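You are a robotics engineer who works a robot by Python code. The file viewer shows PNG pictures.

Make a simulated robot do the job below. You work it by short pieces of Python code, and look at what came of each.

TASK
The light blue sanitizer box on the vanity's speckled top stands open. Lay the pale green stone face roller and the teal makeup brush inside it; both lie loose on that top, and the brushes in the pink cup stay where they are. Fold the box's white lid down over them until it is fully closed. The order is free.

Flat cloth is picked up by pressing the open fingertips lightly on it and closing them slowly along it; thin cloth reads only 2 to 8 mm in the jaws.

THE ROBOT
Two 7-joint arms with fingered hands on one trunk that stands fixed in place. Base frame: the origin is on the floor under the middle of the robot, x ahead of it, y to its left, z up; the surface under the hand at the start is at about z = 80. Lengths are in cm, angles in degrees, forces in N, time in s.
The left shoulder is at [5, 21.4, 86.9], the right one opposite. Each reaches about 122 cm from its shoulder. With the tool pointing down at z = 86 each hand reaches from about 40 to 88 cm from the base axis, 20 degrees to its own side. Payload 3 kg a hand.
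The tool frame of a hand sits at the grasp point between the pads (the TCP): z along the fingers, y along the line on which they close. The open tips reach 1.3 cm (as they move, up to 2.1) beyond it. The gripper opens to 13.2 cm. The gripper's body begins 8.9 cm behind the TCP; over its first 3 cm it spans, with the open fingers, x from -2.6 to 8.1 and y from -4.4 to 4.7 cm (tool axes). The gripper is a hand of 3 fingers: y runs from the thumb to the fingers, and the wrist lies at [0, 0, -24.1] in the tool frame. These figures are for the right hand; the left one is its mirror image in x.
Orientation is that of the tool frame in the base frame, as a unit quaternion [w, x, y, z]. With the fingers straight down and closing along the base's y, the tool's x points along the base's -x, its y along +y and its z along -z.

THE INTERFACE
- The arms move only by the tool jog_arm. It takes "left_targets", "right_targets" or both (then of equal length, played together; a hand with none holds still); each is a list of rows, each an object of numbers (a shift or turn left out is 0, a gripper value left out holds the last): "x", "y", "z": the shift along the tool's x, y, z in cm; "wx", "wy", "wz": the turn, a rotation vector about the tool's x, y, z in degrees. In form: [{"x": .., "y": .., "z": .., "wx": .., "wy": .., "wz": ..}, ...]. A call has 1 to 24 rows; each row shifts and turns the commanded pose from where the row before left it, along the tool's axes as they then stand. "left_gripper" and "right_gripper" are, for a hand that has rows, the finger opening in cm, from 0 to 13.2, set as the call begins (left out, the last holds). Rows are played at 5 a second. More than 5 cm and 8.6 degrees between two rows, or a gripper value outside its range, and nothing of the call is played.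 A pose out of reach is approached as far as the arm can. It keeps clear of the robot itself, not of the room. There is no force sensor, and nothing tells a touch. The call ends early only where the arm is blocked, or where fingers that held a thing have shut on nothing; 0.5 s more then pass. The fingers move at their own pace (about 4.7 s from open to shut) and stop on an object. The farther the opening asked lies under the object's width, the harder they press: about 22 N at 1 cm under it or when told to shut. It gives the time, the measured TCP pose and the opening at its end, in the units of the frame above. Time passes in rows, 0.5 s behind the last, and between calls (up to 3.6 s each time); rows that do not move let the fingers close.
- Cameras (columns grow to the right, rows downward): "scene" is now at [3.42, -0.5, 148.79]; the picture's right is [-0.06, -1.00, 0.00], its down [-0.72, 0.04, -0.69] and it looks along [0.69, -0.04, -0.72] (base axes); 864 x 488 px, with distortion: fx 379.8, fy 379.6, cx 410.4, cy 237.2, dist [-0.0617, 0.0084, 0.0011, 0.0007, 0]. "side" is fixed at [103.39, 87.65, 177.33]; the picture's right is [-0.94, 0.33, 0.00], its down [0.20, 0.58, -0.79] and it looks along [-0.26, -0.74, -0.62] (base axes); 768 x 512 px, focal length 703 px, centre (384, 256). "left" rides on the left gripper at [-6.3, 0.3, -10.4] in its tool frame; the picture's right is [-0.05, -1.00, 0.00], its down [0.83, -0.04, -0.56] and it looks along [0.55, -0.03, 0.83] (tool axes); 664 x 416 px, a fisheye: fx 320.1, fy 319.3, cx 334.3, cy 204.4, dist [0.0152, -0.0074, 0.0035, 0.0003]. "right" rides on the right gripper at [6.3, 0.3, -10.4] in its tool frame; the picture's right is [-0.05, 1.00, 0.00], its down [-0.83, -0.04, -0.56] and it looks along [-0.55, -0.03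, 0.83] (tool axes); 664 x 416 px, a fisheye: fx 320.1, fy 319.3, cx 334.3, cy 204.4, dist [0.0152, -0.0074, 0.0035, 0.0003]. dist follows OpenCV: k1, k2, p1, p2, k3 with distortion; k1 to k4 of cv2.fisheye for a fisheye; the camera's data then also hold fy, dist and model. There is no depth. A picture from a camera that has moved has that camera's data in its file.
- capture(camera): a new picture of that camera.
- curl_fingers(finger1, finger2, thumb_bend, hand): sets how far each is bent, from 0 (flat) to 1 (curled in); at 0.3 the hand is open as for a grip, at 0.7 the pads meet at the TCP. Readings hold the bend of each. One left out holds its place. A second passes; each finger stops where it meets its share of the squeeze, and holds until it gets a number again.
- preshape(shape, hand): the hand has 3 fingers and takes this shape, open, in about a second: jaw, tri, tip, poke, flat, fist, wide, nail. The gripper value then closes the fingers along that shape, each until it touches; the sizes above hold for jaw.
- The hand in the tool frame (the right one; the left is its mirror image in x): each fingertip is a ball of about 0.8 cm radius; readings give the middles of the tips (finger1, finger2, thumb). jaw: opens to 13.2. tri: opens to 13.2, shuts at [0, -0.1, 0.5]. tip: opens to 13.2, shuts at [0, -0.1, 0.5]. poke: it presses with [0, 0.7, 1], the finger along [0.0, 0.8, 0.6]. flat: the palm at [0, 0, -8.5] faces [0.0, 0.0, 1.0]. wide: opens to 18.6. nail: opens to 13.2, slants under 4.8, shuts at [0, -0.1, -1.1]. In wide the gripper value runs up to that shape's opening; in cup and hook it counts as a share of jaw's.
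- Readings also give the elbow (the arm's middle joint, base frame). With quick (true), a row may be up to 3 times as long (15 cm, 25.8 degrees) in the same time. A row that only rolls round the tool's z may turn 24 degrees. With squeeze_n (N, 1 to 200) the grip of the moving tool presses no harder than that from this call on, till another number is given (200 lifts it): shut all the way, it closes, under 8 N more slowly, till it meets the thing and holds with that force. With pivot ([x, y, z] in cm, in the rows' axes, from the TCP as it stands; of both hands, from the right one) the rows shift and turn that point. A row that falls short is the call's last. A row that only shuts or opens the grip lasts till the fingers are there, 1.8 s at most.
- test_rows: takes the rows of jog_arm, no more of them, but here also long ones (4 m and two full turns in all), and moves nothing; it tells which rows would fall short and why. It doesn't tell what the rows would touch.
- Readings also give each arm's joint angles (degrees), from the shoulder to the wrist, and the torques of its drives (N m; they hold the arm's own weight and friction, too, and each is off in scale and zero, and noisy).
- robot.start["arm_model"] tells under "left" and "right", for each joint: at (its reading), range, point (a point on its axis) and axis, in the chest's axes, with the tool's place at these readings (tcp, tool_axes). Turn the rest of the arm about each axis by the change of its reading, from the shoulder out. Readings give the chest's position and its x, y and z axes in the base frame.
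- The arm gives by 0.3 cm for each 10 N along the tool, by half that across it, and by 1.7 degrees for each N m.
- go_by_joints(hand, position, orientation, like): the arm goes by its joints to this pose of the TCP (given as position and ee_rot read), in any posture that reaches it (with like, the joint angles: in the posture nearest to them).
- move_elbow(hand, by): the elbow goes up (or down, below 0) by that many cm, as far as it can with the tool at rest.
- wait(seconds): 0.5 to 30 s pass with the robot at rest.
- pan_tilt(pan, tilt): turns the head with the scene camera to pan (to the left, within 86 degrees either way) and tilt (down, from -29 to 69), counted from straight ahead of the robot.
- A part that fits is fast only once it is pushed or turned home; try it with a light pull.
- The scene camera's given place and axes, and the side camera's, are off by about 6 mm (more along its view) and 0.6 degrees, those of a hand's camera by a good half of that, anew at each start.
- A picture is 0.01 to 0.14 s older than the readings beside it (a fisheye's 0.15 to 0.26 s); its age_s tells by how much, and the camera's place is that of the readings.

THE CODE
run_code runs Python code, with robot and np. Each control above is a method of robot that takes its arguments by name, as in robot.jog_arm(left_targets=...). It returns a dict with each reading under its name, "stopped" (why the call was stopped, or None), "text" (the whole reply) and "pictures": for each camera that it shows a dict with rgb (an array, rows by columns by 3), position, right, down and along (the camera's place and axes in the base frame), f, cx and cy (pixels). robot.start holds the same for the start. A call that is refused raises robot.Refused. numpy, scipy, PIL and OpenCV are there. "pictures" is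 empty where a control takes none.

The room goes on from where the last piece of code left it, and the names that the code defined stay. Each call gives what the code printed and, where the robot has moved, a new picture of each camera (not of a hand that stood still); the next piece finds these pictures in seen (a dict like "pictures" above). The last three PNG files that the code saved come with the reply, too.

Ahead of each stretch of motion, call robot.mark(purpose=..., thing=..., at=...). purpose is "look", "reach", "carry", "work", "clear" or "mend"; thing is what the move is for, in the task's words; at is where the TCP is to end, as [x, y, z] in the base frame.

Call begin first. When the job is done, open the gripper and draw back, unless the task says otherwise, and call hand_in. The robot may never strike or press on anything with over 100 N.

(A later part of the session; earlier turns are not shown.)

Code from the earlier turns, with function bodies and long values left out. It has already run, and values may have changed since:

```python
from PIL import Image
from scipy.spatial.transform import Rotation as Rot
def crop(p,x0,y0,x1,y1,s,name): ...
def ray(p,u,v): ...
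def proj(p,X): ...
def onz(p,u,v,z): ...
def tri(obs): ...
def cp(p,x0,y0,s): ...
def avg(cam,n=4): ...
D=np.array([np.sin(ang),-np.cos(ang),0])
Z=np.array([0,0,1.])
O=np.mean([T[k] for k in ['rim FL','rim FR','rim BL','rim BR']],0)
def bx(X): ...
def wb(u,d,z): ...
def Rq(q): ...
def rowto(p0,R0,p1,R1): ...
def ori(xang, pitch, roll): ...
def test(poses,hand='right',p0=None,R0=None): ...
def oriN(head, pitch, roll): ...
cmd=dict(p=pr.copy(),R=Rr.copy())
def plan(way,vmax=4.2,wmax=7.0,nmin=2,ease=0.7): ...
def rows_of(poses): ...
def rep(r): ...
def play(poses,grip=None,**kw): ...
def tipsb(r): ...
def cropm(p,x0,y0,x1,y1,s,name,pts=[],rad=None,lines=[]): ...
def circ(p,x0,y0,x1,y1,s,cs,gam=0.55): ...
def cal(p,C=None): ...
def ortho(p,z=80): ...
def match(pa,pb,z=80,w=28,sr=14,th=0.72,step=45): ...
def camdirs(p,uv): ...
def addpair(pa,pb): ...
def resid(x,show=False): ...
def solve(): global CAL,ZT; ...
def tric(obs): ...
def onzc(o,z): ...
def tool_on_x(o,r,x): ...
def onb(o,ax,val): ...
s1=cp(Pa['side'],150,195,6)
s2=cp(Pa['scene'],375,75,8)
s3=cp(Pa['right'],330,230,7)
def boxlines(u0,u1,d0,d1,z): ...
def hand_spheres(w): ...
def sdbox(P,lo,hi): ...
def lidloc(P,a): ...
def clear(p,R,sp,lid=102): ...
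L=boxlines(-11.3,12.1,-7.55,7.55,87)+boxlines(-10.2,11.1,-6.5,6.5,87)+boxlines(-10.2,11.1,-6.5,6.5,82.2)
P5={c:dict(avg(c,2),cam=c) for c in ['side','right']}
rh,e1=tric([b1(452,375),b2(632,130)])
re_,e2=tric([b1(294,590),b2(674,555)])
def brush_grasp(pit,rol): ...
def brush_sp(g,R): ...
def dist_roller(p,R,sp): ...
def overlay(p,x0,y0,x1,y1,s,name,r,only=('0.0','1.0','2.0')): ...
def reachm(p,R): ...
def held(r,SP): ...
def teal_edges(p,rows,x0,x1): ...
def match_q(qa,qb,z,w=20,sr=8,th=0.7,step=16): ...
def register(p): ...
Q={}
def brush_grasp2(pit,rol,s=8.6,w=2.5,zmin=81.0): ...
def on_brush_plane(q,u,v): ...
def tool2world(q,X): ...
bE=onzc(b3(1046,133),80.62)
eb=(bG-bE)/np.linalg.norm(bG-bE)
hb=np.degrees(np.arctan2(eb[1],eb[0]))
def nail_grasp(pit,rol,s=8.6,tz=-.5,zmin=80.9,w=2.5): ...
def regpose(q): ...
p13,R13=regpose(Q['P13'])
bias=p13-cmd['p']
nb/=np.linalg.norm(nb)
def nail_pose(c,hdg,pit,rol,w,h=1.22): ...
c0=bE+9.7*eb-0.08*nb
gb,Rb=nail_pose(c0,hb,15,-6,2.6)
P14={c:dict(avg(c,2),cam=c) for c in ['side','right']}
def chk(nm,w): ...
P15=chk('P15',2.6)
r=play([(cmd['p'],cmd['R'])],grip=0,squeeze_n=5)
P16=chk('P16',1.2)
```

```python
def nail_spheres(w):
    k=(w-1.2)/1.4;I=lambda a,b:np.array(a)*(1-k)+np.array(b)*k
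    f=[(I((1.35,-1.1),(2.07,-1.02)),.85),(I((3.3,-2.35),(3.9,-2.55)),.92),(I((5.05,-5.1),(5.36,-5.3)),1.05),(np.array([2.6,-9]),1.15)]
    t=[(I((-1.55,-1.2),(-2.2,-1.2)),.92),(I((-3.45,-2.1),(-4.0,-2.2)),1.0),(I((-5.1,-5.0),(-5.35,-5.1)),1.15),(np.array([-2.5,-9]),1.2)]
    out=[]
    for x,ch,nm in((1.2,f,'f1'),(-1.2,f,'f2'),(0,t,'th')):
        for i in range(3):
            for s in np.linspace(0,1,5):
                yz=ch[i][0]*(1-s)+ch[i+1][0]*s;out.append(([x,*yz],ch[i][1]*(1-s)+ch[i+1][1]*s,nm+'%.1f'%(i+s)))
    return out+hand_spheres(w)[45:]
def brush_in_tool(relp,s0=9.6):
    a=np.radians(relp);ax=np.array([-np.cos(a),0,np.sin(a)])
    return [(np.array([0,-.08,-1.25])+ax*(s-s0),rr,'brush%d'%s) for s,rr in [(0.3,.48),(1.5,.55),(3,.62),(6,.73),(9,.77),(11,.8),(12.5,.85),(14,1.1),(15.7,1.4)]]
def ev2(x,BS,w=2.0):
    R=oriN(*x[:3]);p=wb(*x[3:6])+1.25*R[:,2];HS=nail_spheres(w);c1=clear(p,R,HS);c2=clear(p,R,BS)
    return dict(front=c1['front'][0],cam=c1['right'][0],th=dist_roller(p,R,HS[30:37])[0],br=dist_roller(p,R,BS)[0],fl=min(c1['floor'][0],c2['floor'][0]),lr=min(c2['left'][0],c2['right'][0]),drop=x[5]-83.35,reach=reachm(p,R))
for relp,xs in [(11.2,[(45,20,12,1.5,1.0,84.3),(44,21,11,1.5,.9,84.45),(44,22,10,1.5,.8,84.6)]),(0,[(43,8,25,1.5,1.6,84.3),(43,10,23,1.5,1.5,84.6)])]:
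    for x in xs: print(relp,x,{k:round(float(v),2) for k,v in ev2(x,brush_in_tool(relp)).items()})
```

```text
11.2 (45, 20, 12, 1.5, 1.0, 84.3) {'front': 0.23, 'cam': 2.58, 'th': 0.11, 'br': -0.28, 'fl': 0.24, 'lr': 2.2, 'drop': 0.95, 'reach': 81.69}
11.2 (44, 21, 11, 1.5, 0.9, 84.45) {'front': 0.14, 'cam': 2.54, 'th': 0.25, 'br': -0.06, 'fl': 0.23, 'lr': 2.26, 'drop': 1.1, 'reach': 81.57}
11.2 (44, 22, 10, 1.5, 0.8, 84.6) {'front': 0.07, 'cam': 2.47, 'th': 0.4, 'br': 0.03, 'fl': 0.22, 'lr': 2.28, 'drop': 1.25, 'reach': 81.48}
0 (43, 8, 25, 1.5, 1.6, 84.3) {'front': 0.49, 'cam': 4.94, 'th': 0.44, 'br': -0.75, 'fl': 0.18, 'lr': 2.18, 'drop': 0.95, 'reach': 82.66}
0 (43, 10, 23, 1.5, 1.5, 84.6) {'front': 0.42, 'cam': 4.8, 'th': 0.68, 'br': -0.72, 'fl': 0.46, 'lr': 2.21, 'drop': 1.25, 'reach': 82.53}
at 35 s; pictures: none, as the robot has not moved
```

```python
robot.mark(purpose='carry',thing='teal makeup brush',at=wb(1.9,1.2,83.3).tolist())
p0=cmd['p'].copy()
r=play([(p0+[0,0,.25],Rb),(p0+[0,0,.55],Rb),(p0+[0,0,.85],Rb)])
P17=chk('P17',1.2);r17=r
Image.fromarray(np.hstack([circ(P16['right'],240,0,420,330,3,[]),circ(P17['right'],240,0,420,330,3,[])])).save('a.png')
cropm(cal(P17['side']),300,380,450,490,7,'b.png')
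```

```text
3 rows
t 35.5 stopped None p [82.81 20.54 80.94] box [ 23.52 -27.5   80.94] err [-0.12  0.08 -0.  ] rot err [ 0.08 -0.2   0.09] w 1.17
 tips tool [[1.26, 1.33, -1.15], [-1.19, 1.32, -1.02], [0.0, -1.61, -1.22]] bend [0.72, 0.72, 0.55]
 tips base [array([81.34, 21.84, 81.85]), array([83.73, 21.69, 82.37]), array([82.43, 18.83, 81.94])]
 tips box [array([ 23.86, -29.43,  81.85]), array([ 24.97, -27.31,  82.37]), array([ 21.86, -26.94,  81.94])]
 q [-23.7, 29.2, -3.9, -2.0, -3.2, 28.1, -55.7] tau [-0.63, -25.75, 0.36, -6.19, -0.07, -0.54, -0.03] elbow [53.89, 4.97, 109.32]
47 [-0.06 -0.09 -0.25 -0.14 -0.16 -0.04] 0.36154294448624624
tips over top [1.44, 2.07, 1.57] bias [-0.1   0.08 -0.18]
at 36 s; pictures: scene, right, side, a.png, b.png
```

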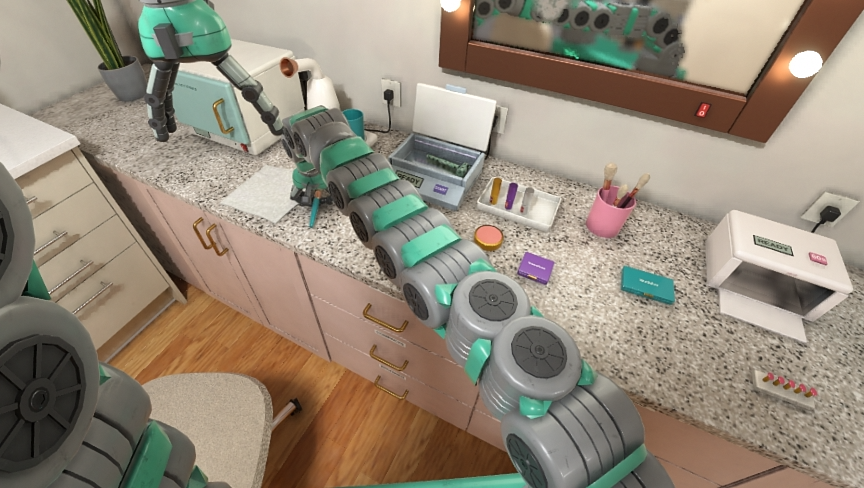

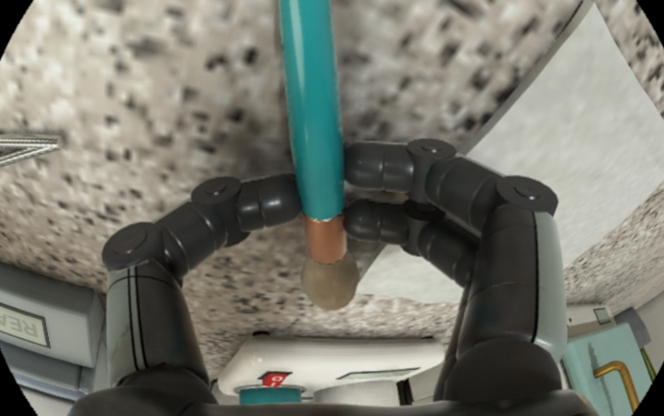

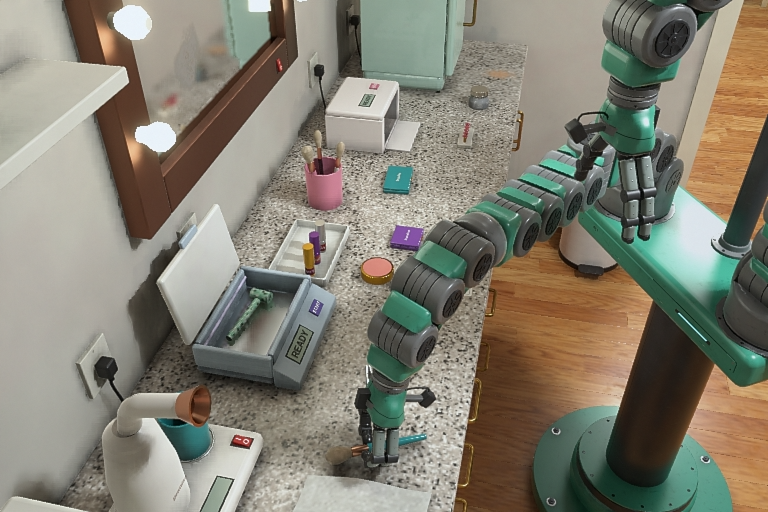

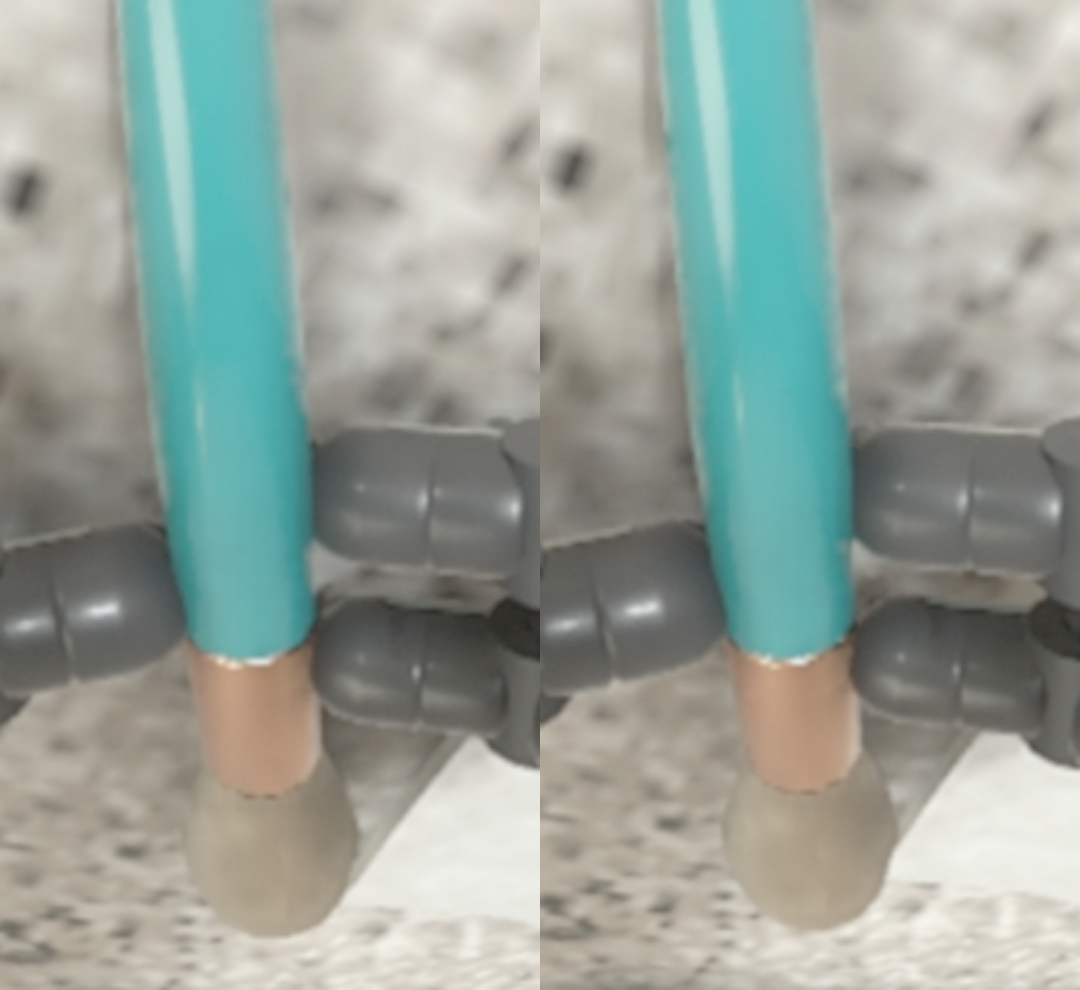

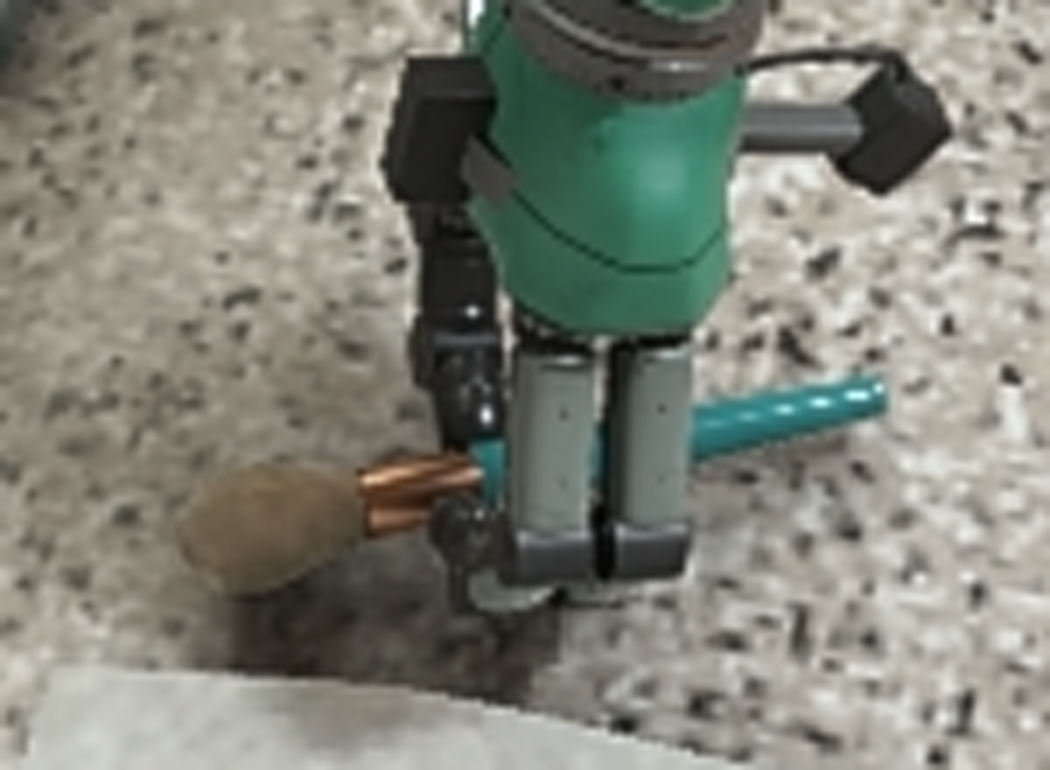

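```python
r=robot.wait(seconds=0.6);rep(r)
P18={c:dict(avg(c,3),cam=c) for c in ['side','right']}
def head_edge(p):
    im=p['rgb'].astype(float);g=im[:,322:338].mean((1,2));d=np.gradient(g);i=295+d[295:320].argmax()
    w=np.clip(d[i-3:i+4],0,None);return round(float((w*np.arange(i-3,i+4)).sum()/w.sum()),2)
for nm,PP in [('closed',P16),('lifted',P17),('now',P18)]:
    print(nm,head_edge(PP['right']),[(round(a,1),round(b,1)) for a,b,v in teal_edges(PP['right'],[3,60,120],260,380)])
Image.fromarray(np.hstack([circ(P17['right'],240,0,420,330,3,[]),circ(P18['right'],240,0,420,330,3,[])])).save('a.png')
```

```text
t 36.1 stopped None p [82.81 20.53 80.93] box [ 23.51 -27.5   80.93] err [-0.12  0.07 -0.01] rot err [ 0.08 -0.2   0.09] w 1.17
 tips tool [[1.26, 1.33, -1.15], [-1.19, 1.32, -1.02], [0.0, -1.61, -1.22]] bend [0.72, 0.72, 0.55]
 tips base [array([81.34, 21.83, 81.84]), array([83.73, 21.68, 82.36]), array([82.43, 18.82, 81.93])]
 tips box [array([ 23.85, -29.43,  81.84]), array([ 24.97, -27.3 ,  82.36]), array([ 21.85, -26.93,  81.93])]
 q [-23.7, 29.2, -3.9, -2.0, -3.2, 28.1, -55.7] tau [-0.41, -26.41, 0.15, -7.64, -0.01, -0.32, 0.01] elbow [53.89, 4.97, 109.32]
closed 311.73 [(np.float64(279.6), np.float64(329.2)), (np.float64(283.1), np.float64(334.1)), (np.float64(288.8), np.float64(339.6))]
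lifted 310.0 [(np.float64(279.4), np.float64(329.5)), (np.float64(283.2), np.float64(334.5)), (np.float64(288.4), np.float64(339.5))]
now 309.58 [(np.float64(279.5), np.float64(329.6)), (np.float64(283.3), np.float64(334.4)), (np.float64(288.7), np.float64(339.7))]
at 36 s; pictures: scene, side, a.png
```

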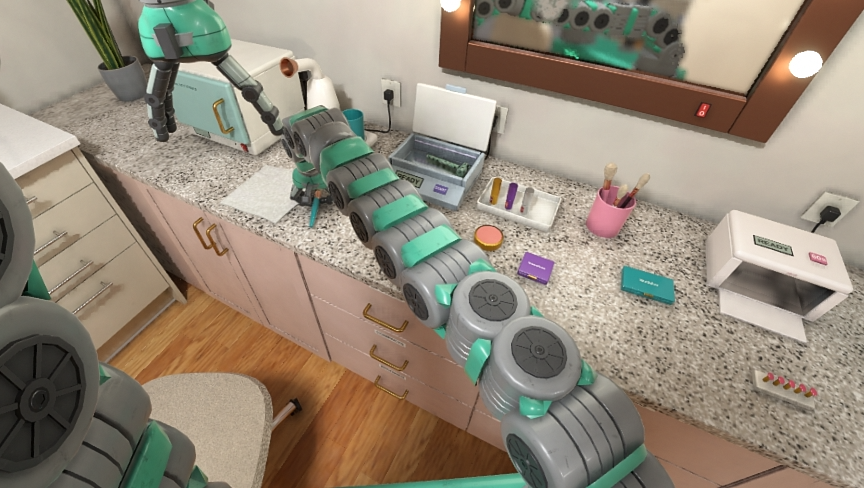

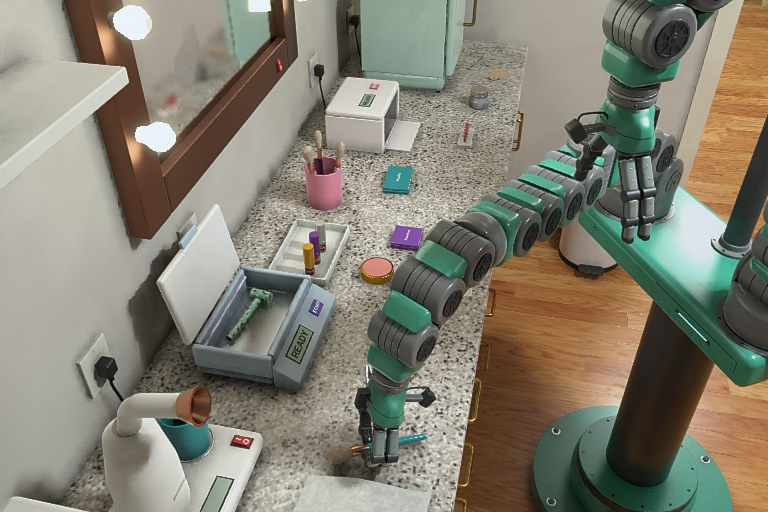

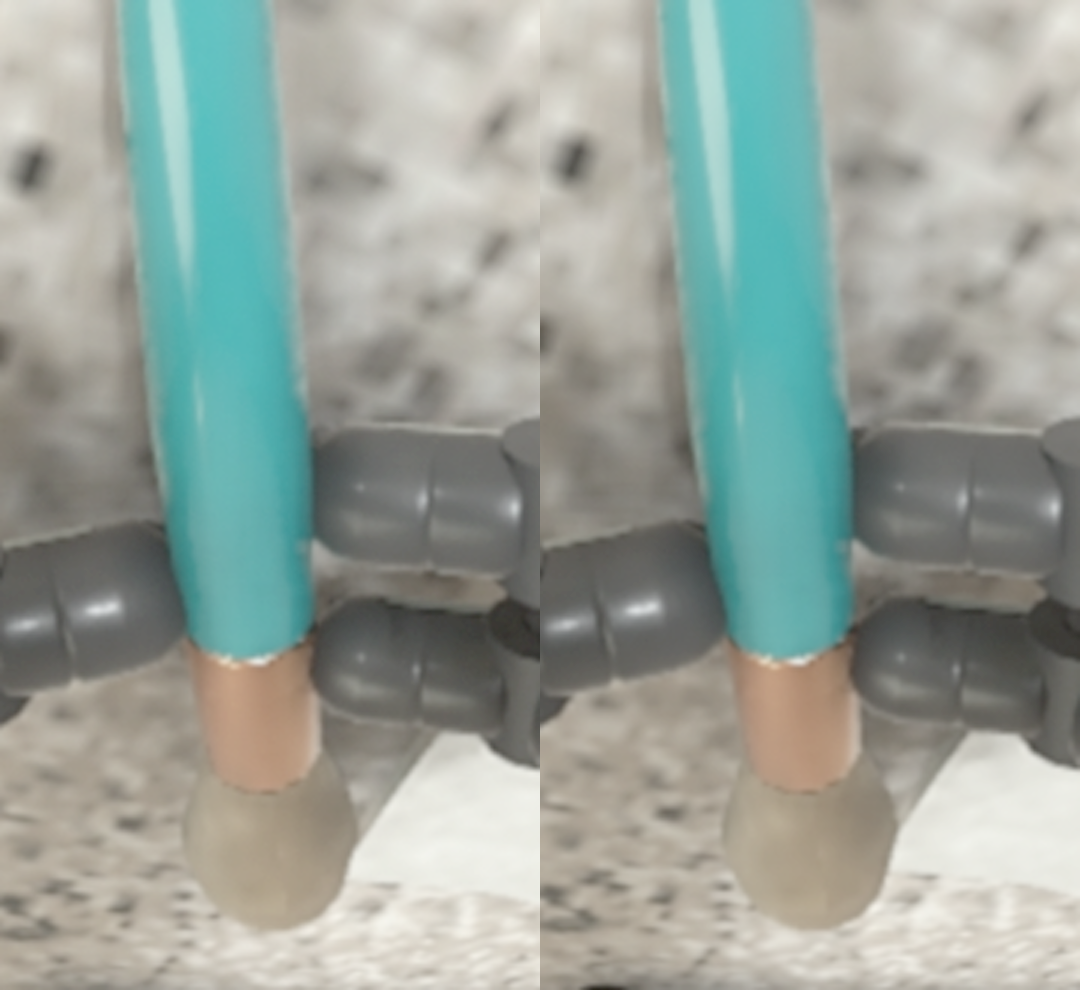

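```python
BS=brush_in_tool(12.5)
def bp(hdg,pit,rol,u,d,z):
    R=oriN(hdg,pit,rol);return wb(u,d,z)+1.25*R[:,2],R
fin=(44,22,10.5,1.3,.9,84.45);print({k:round(float(v),2) for k,v in ev2(fin,BS).items()})
pp,Rp=bp(*fin)
over=bp(44,21.5,13,1.1,.6,88.6)
robot.mark(purpose='carry',thing='teal makeup brush',at=pp.tolist())
p0=cmd['p'].copy()
way=[(p0-3*Rb[:,2],oriN(hb+.5,15.5,-5.5)),bp(6,16.5,-2,18.5,-24,88.7),bp(26,18,5,9,-13,91),bp(41,20,11,2.2,-2.6,90.6),over]
poses=plan(way,vmax=2.4,ease=0.3)
for p_,R_ in poses[-11:]:print(bx(p_),round(reachm(p_,R_),1),min((v[0],k,v[1]) for k,v in clear(p_,R_,BS+nail_spheres(1.2)).items()))
f=test(poses[-1:]+[(pp,Rp)],p0=cmd['p'],R0=cmd['R'])[0];print(f,len(poses))
r=play(poses)
P19={c:dict(avg(c,2),cam=c) for c in ['side','right']};r19=r;print(head_edge(P19['right']))
cropm(cal(P19['side']),170,220,345,400,5,'a.png',held(r,BS))
cropm(cal(P19['right']),0,0,664,416,2,'b.png',held(r,BS)+[rh,re_],lines=L)
```

```text
{'front': 0.15, 'cam': 2.24, 'th': 0.22, 'br': -0.12, 'fl': 0.28, 'lr': 2.05, 'drop': 1.1, 'reach': 81.28}
[ 11.18 -15.14  89.69] 79.9 (5.73, 'front', 'brush15')
[  9.76 -13.34  89.81] 79.9 (4.44, 'front', 'brush15')
[  8.38 -11.52  89.81] 79.9 (3.49, 'front', 'brush15')
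[ 7.03 -9.67 89.79] 80.0 (3.2, 'front', 'brush15')
[ 5.73 -7.78 89.74] 80.2 (3.01, 'front', 'f10.0')
[ 4.49 -5.85 89.67] 80.5 (2.26, 'front', 'f10.0')
[ 3.35 -3.87 89.56] 80.9 (2.13, 'front', 'brush0')
[ 2.35 -1.82 89.36] 81.4 (2.53, 'front', 'brush0')
[ 1.82 -0.3  88.47] 81.6 (2.42, 'front', 'f11.0')
[ 1.57  0.6  87.76] 81.6 (1.99, 'right', 'brush0')
[ 1.48  0.97 87.47] 81.7 (1.84, 'right', 'brush0')
None 21
21 rows
t 40.6 stopped None p [ 95.5  -13.18  87.38] box [ 1.35  0.9  87.38] err [-0.13 -0.08 -0.09] rot err [ 0.   -0.19  0.04] w 1.17
 tips tool [[1.26, 1.33, -1.15], [-1.19, 1.32, -1.02], [0.0, -1.61, -1.22]] bend [0.72, 0.72, 0.55]
 tips base [array([ 93.36, -13.26,  87.67]), array([ 94.92, -11.52,  88.44]), array([ 96.09, -14.44,  88.85])]
 tips box [array([ 0.16, -0.89, 87.67]), array([ 2.45, -0.46, 88.44]), array([ 0.58,  2.06, 88.85])]
 q [-0.4, 25.9, -2.1, 1.6, 5.2, 23.6, -132.4] tau [-0.51, -26.36, 0.0, -12.0, 0.23, 0.11, -0.02] elbow [58.97, -18.68, 115.29]
299.53
at 41 s; pictures: scene, right, side, a.png, b.png
```

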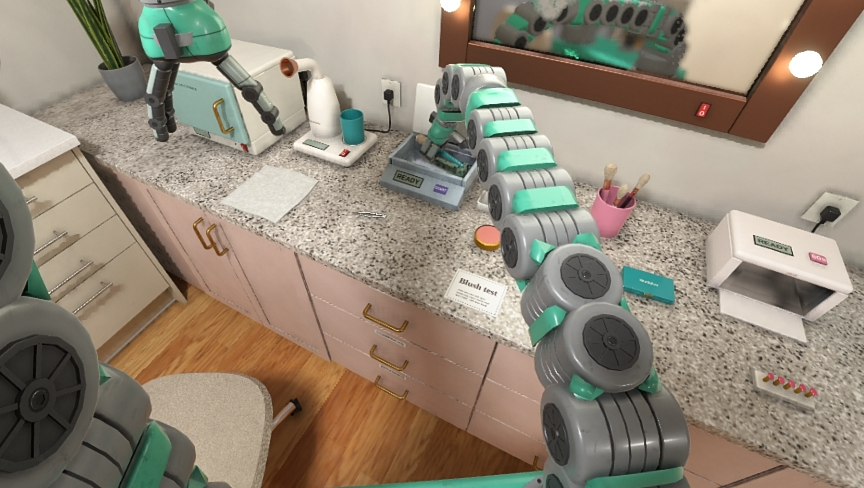

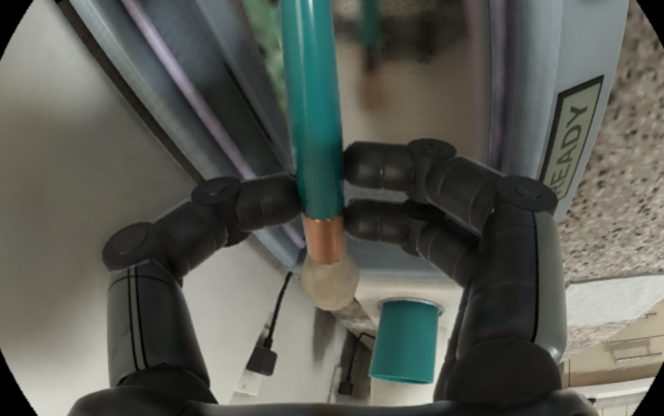

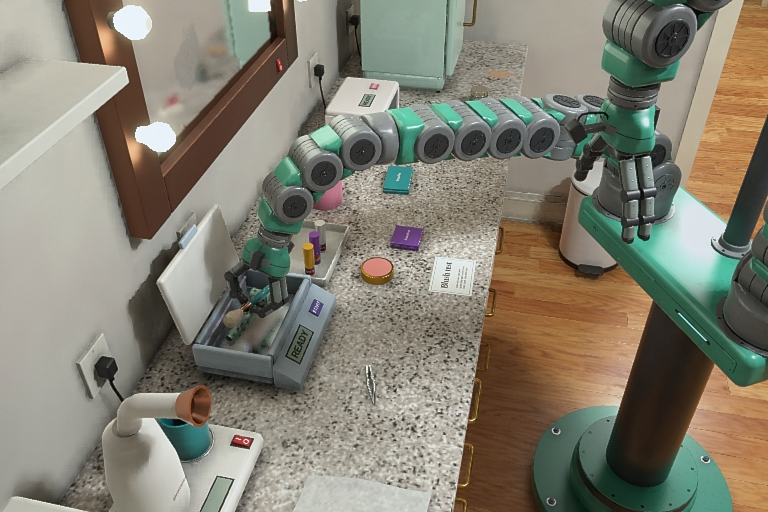

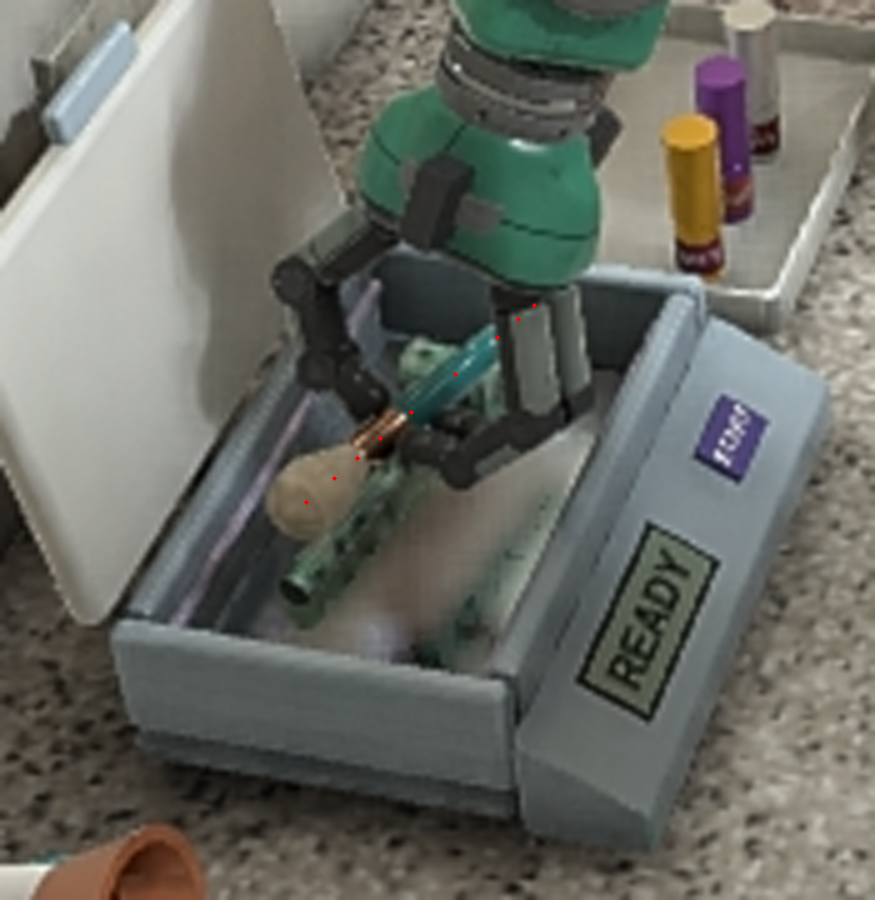

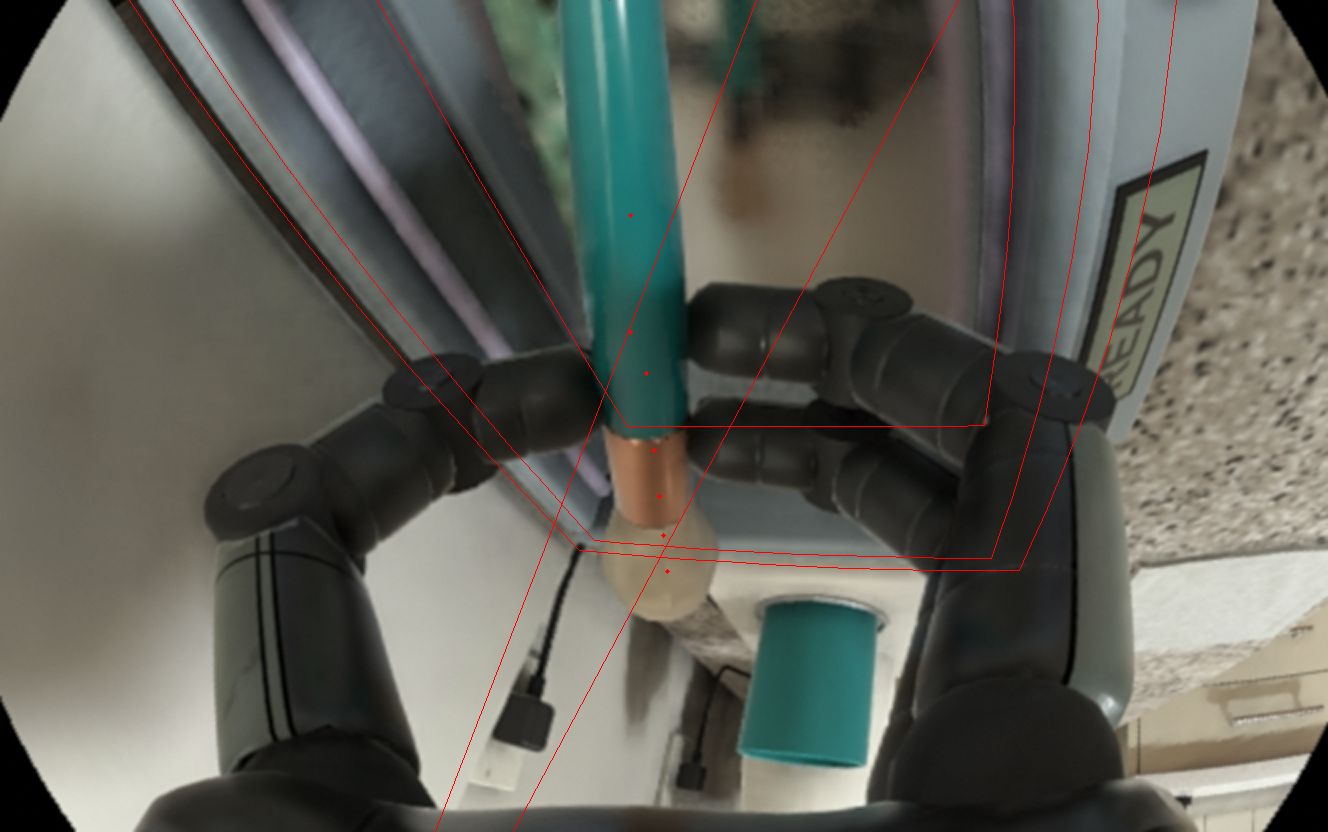

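```python
best=None
for hdg in (40,41.5,43):
  for pit,rol in [(21,9.5),(22,8.5),(20,10.5)]:
    for d in (.8,.95,1.1):
      for u in (.8,1.3):
        x=(hdg,pit,rol,u,d,84.35);v=ev2(x,BS)
        if v['reach']>81.75 or v['fl']<0.1:continue
        sc=min(v['front']-.1,v['th']+.1,v['br'])
        if best is None or sc>best[0]:best=(sc,x,v)
print(best);fin=best[1]
pp,Rp=bp(*fin);pp=pp+wb(.12,.06,0)-O
robot.mark(purpose='carry',thing='teal makeup brush',at=pp.tolist())
mid=bp(fin[0],fin[1],fin[2]+1.5,fin[3]+.1,fin[4],86.2)
r=play(plan([mid,(pp,Rp)],vmax=1.1,ease=0.45))
P20={c:dict(avg(c,2),cam=c) for c in ['side','right','scene']};r20=r
cropm(cal(P20['side']),170,220,345,400,5,'a.png',held(r,BS))
crop(P20['scene'],375,100,510,215,7,'b.png')
```

```text
(0.13999999999999999, (41.5, 22, 8.5, 1.3, 0.95, 84.35), {'front': 0.24, 'cam': 2.25, 'th': 0.04, 'br': 0.24, 'fl': 0.16, 'lr': 2.16, 'drop': 1.0, 'reach': np.float64(81.66652109427514)})
6 rows
t 42.1 stopped None p [ 95.93 -12.85  82.95] box [ 1.85  1.09 82.95] err [-0.17  0.14 -0.25] rot err [ 0.05 -0.02 -0.02] w 1.17
 tips tool [[1.16, 1.24, -1.17], [-1.14, 1.26, -1.07], [0.07, -1.73, -1.2]] bend [0.73, 0.73, 0.55]
 tips base [array([ 93.92, -12.86,  83.41]), array([ 95.46, -11.32,  84.17]), array([ 96.57, -14.35,  84.28])]
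 tips box [array([ 0.79, -0.61, 83.41]), array([ 2.91, -0.11, 84.17]), array([ 0.9 ,  2.42, 84.28])]
 q [-0.8, 28.9, -1.3, -1.5, 7.3, 25.7, -130.0] tau [-0.24, -23.58, -0.3, -12.53, 0.37, 0.8, -0.04] elbow [60.35, -19.01, 110.21]
at 42 s; pictures: scene, right, side, a.png, b.png
```

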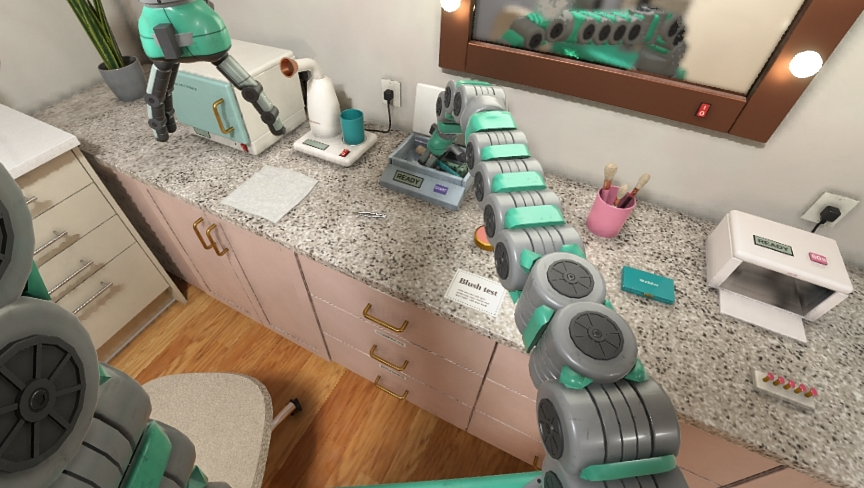

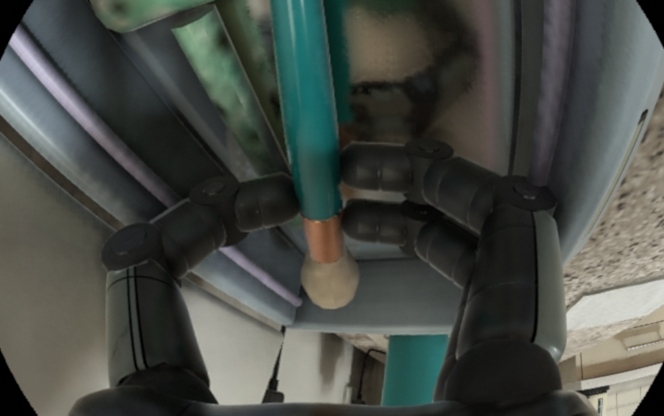

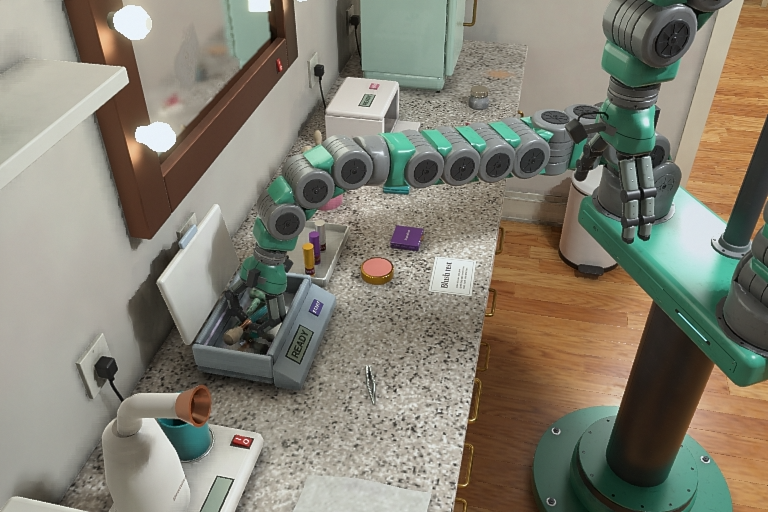

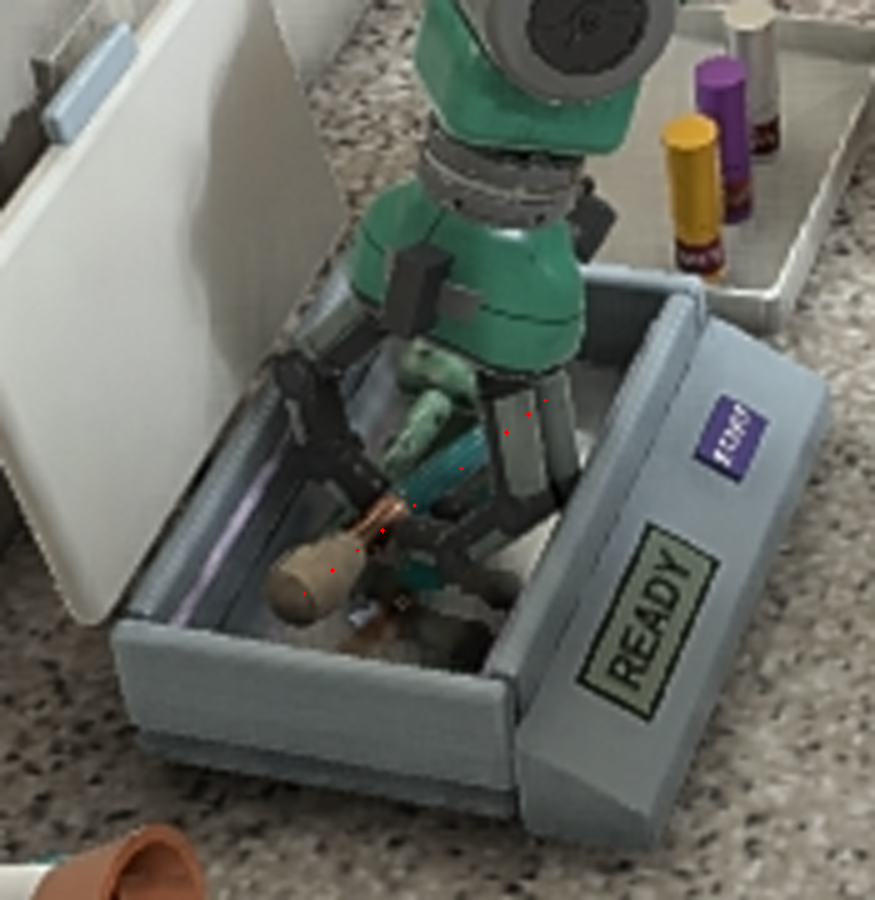

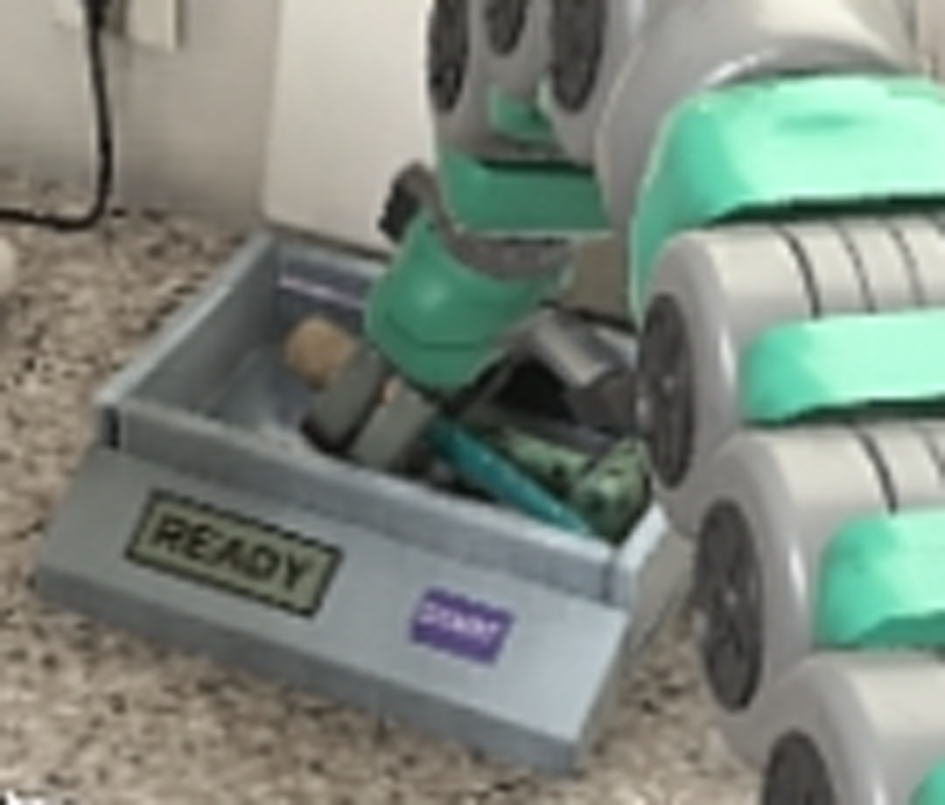

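```python
robot.mark(purpose='clear',thing='teal makeup brush',at=wb(1,0,90).tolist())
r=play([(cmd['p']+0.3*D+0.2*Z,cmd['R'])],grip=2.2)
P21={c:dict(avg(c,2),cam=c) for c in ['side','right','scene']};r21=r
cropm(cal(P21['side']),170,220,345,400,5,'a.png')
crop(P21['scene'],375,100,510,215,7,'b.png')
crop(P5['right'],0,0,200,130,6,'c.png')
```

```text
1 rows
t 42.7 stopped None p [ 96.23 -13.12  83.32] box [ 1.78  1.49 83.32] err [-0.12  0.03 -0.08] rot err [ 0.16  0.04 -0.  ] w 1.33
 tips tool [[1.2, 1.27, -1.09], [-1.19, 1.32, -1.09], [-0.01, -1.96, -1.09]] bend [0.72, 0.72, 0.54]
 tips base [array([ 94.2 , -13.12,  83.68]), array([ 95.74, -11.52,  84.56]), array([ 97.11, -14.72,  84.62])]
 tips box [array([ 0.72, -0.24, 83.68]), array([ 2.89,  0.24, 84.56]), array([ 0.87,  3.08, 84.62])]
 q [-0.8, 29.3, -1.2, -2.3, 7.2, 26.3, -129.9] tau [-0.25, -26.28, -0.05, -8.68, 0.27, -0.38, -0.04] elbow [60.29, -18.99, 109.38]
at 43 s; pictures: scene, right, side, a.png, b.png, c.png
```

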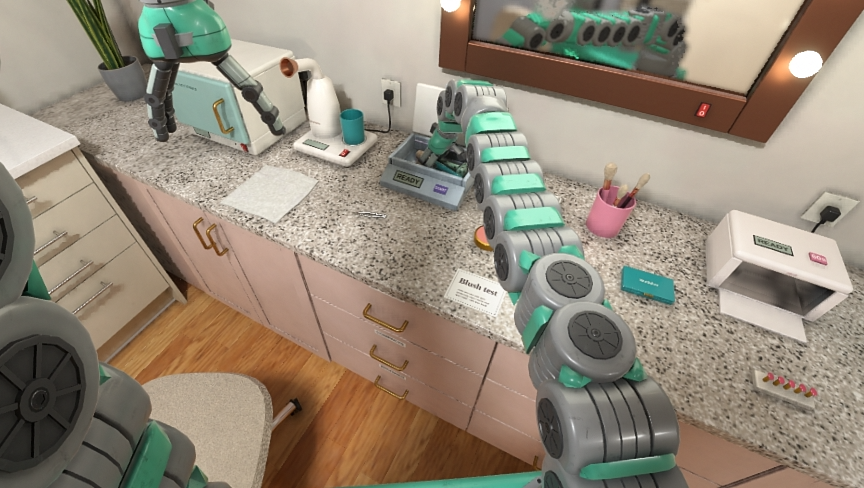

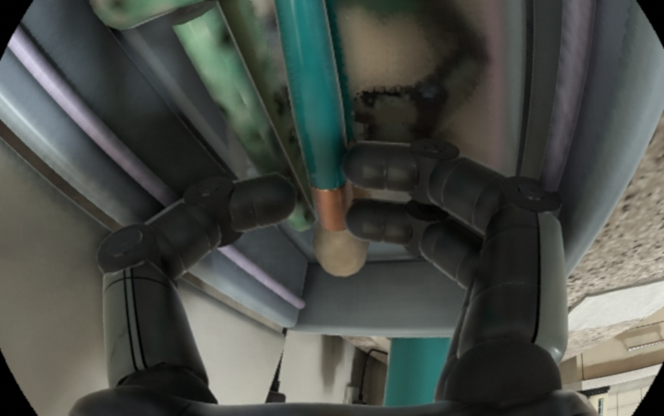

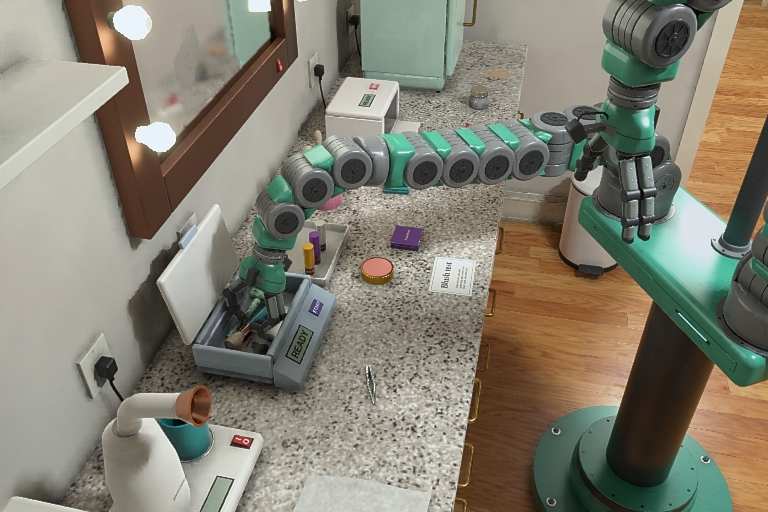

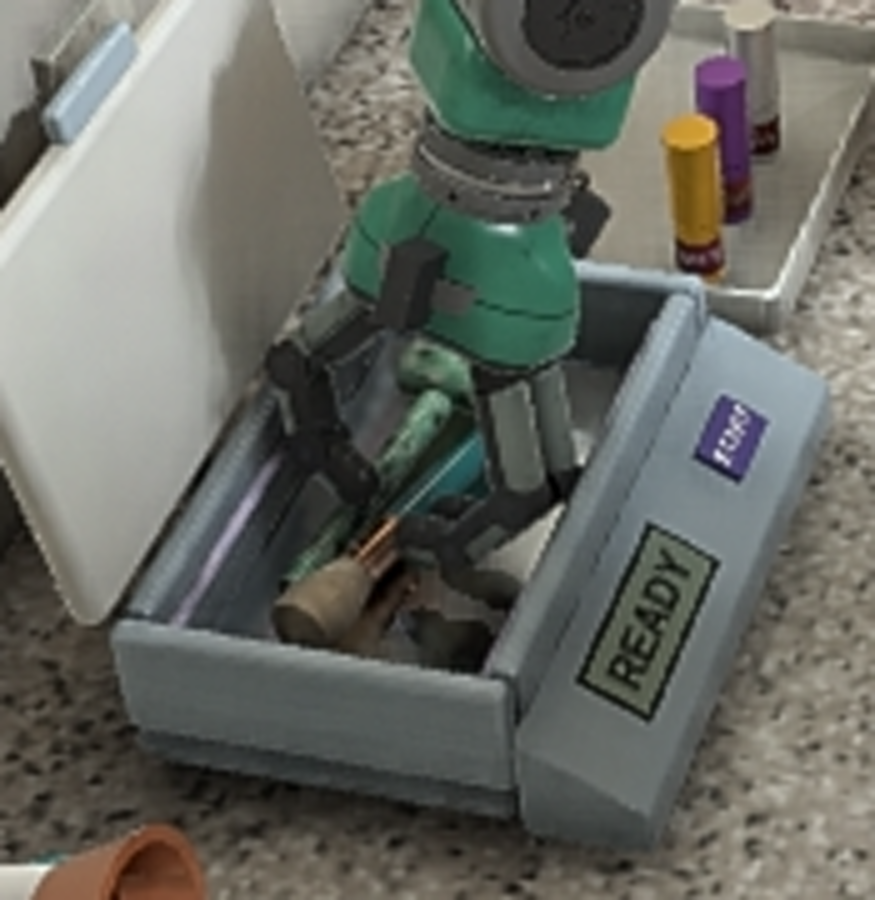

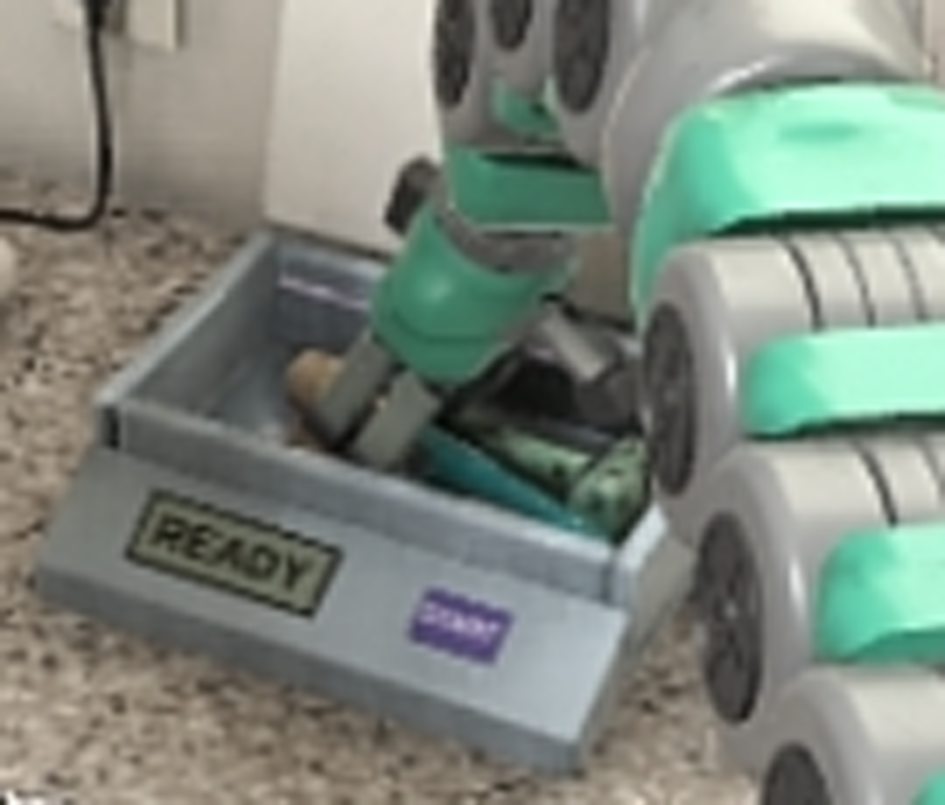

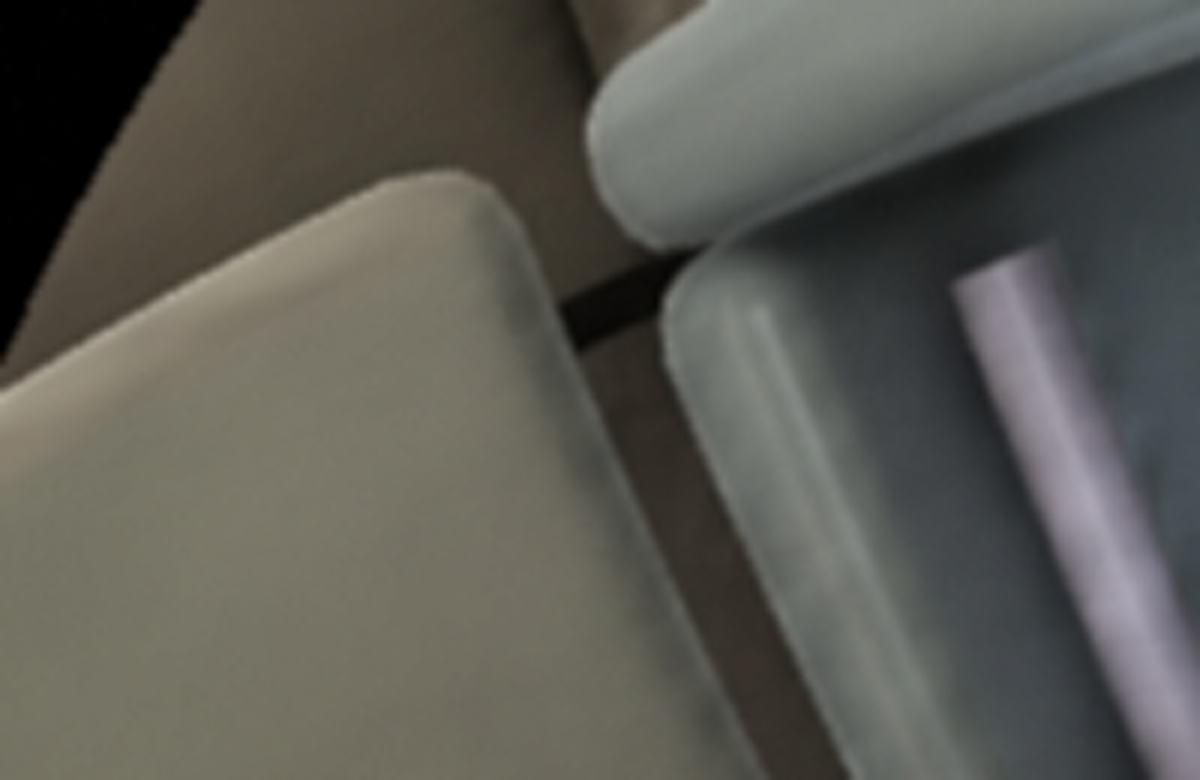

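```python
for n,o,u in [('TL in',s1(72,525),12.0),('TL out',s1(40,522),12.0),('TR in',s1(407,58),-11.2),('TR out',s1(385,55),-11.2),('BL in',s1(248,890),12.0),('BL out',s1(215,897),12.0),('BR in',s1(540,412),-11.2),('tab top in',s1(190,297),3.3),('tab top out',s1(172,292),3.3),('tab base',s1(198,322),3.3),('tab far top',s1(277,181),-2.5),('tab far base',s1(285,210),-2.5)]:print(n,onb(o,0,u))
for n,os_ in [('TL',[s1(60,522),s2(340,68),s3(652,1058)]),('TR',[s1(400,55),s2(970,207),s3(47,972)]),('BL',[s1(248,890),s2(303,455),s3(632,712)]),('BR',[s1(540,412),s2(890,612),s3(70,577)]),('tabL',[s1(182,294),s2(572,73),s3(445,1070)]),('tabR',[s1(270,178),s2(728,106),s3(295,1055)])]:
    X,e_=tric(os_);print(n,bx(X),e_)
print('wall foot',bx(onzc(s2(150,424),ZT)),bx(onzc(s2(1000,672),ZT)),bx(onzc(s1(600,95),ZT)),bx(onzc(s1(60,905),ZT)))
```

```text
TL in [ 12.    10.44 101.27]
TL out [ 12.    11.42 101.21]
TR in [-11.2   10.18 101.59]
TR out [-11.2   10.93 101.6 ]
BL in [12.    7.7  87.48]
BL out [12.    8.86 86.94]
BR in [-11.2    7.58  87.46]
tab top in [  3.3   10.67 102.72]
tab top out [  3.3   11.22 102.82]
tab base [  3.3   10.6  101.81]
tab far top [ -2.5   10.52 102.83]
tab far base [ -2.5   10.46 101.75]
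TL [ 12.34  10.51 101.62] [0.04, 0.08, 0.08]
TR [-11.33  10.53 101.68] [0.11, 0.07, 0.13]
BL [12.2   7.56 87.67] [0.04, 0.23, 0.2]
BR [-11.52   7.85  87.33] [0.18, 0.08, 0.16]
tabL [  3.48  10.81 103.  ] [0.05, 0.09, 0.05]
tabR [ -2.38  10.72 103.13] [0.13, 0.06, 0.08]
wall foot [24.93 17.77 80.14] [-13.9   16.88  80.14] [-39.3   17.01  80.14] [ 7.43 17.6  80.14]
at 43 s; pictures: none, as the robot has not moved
```

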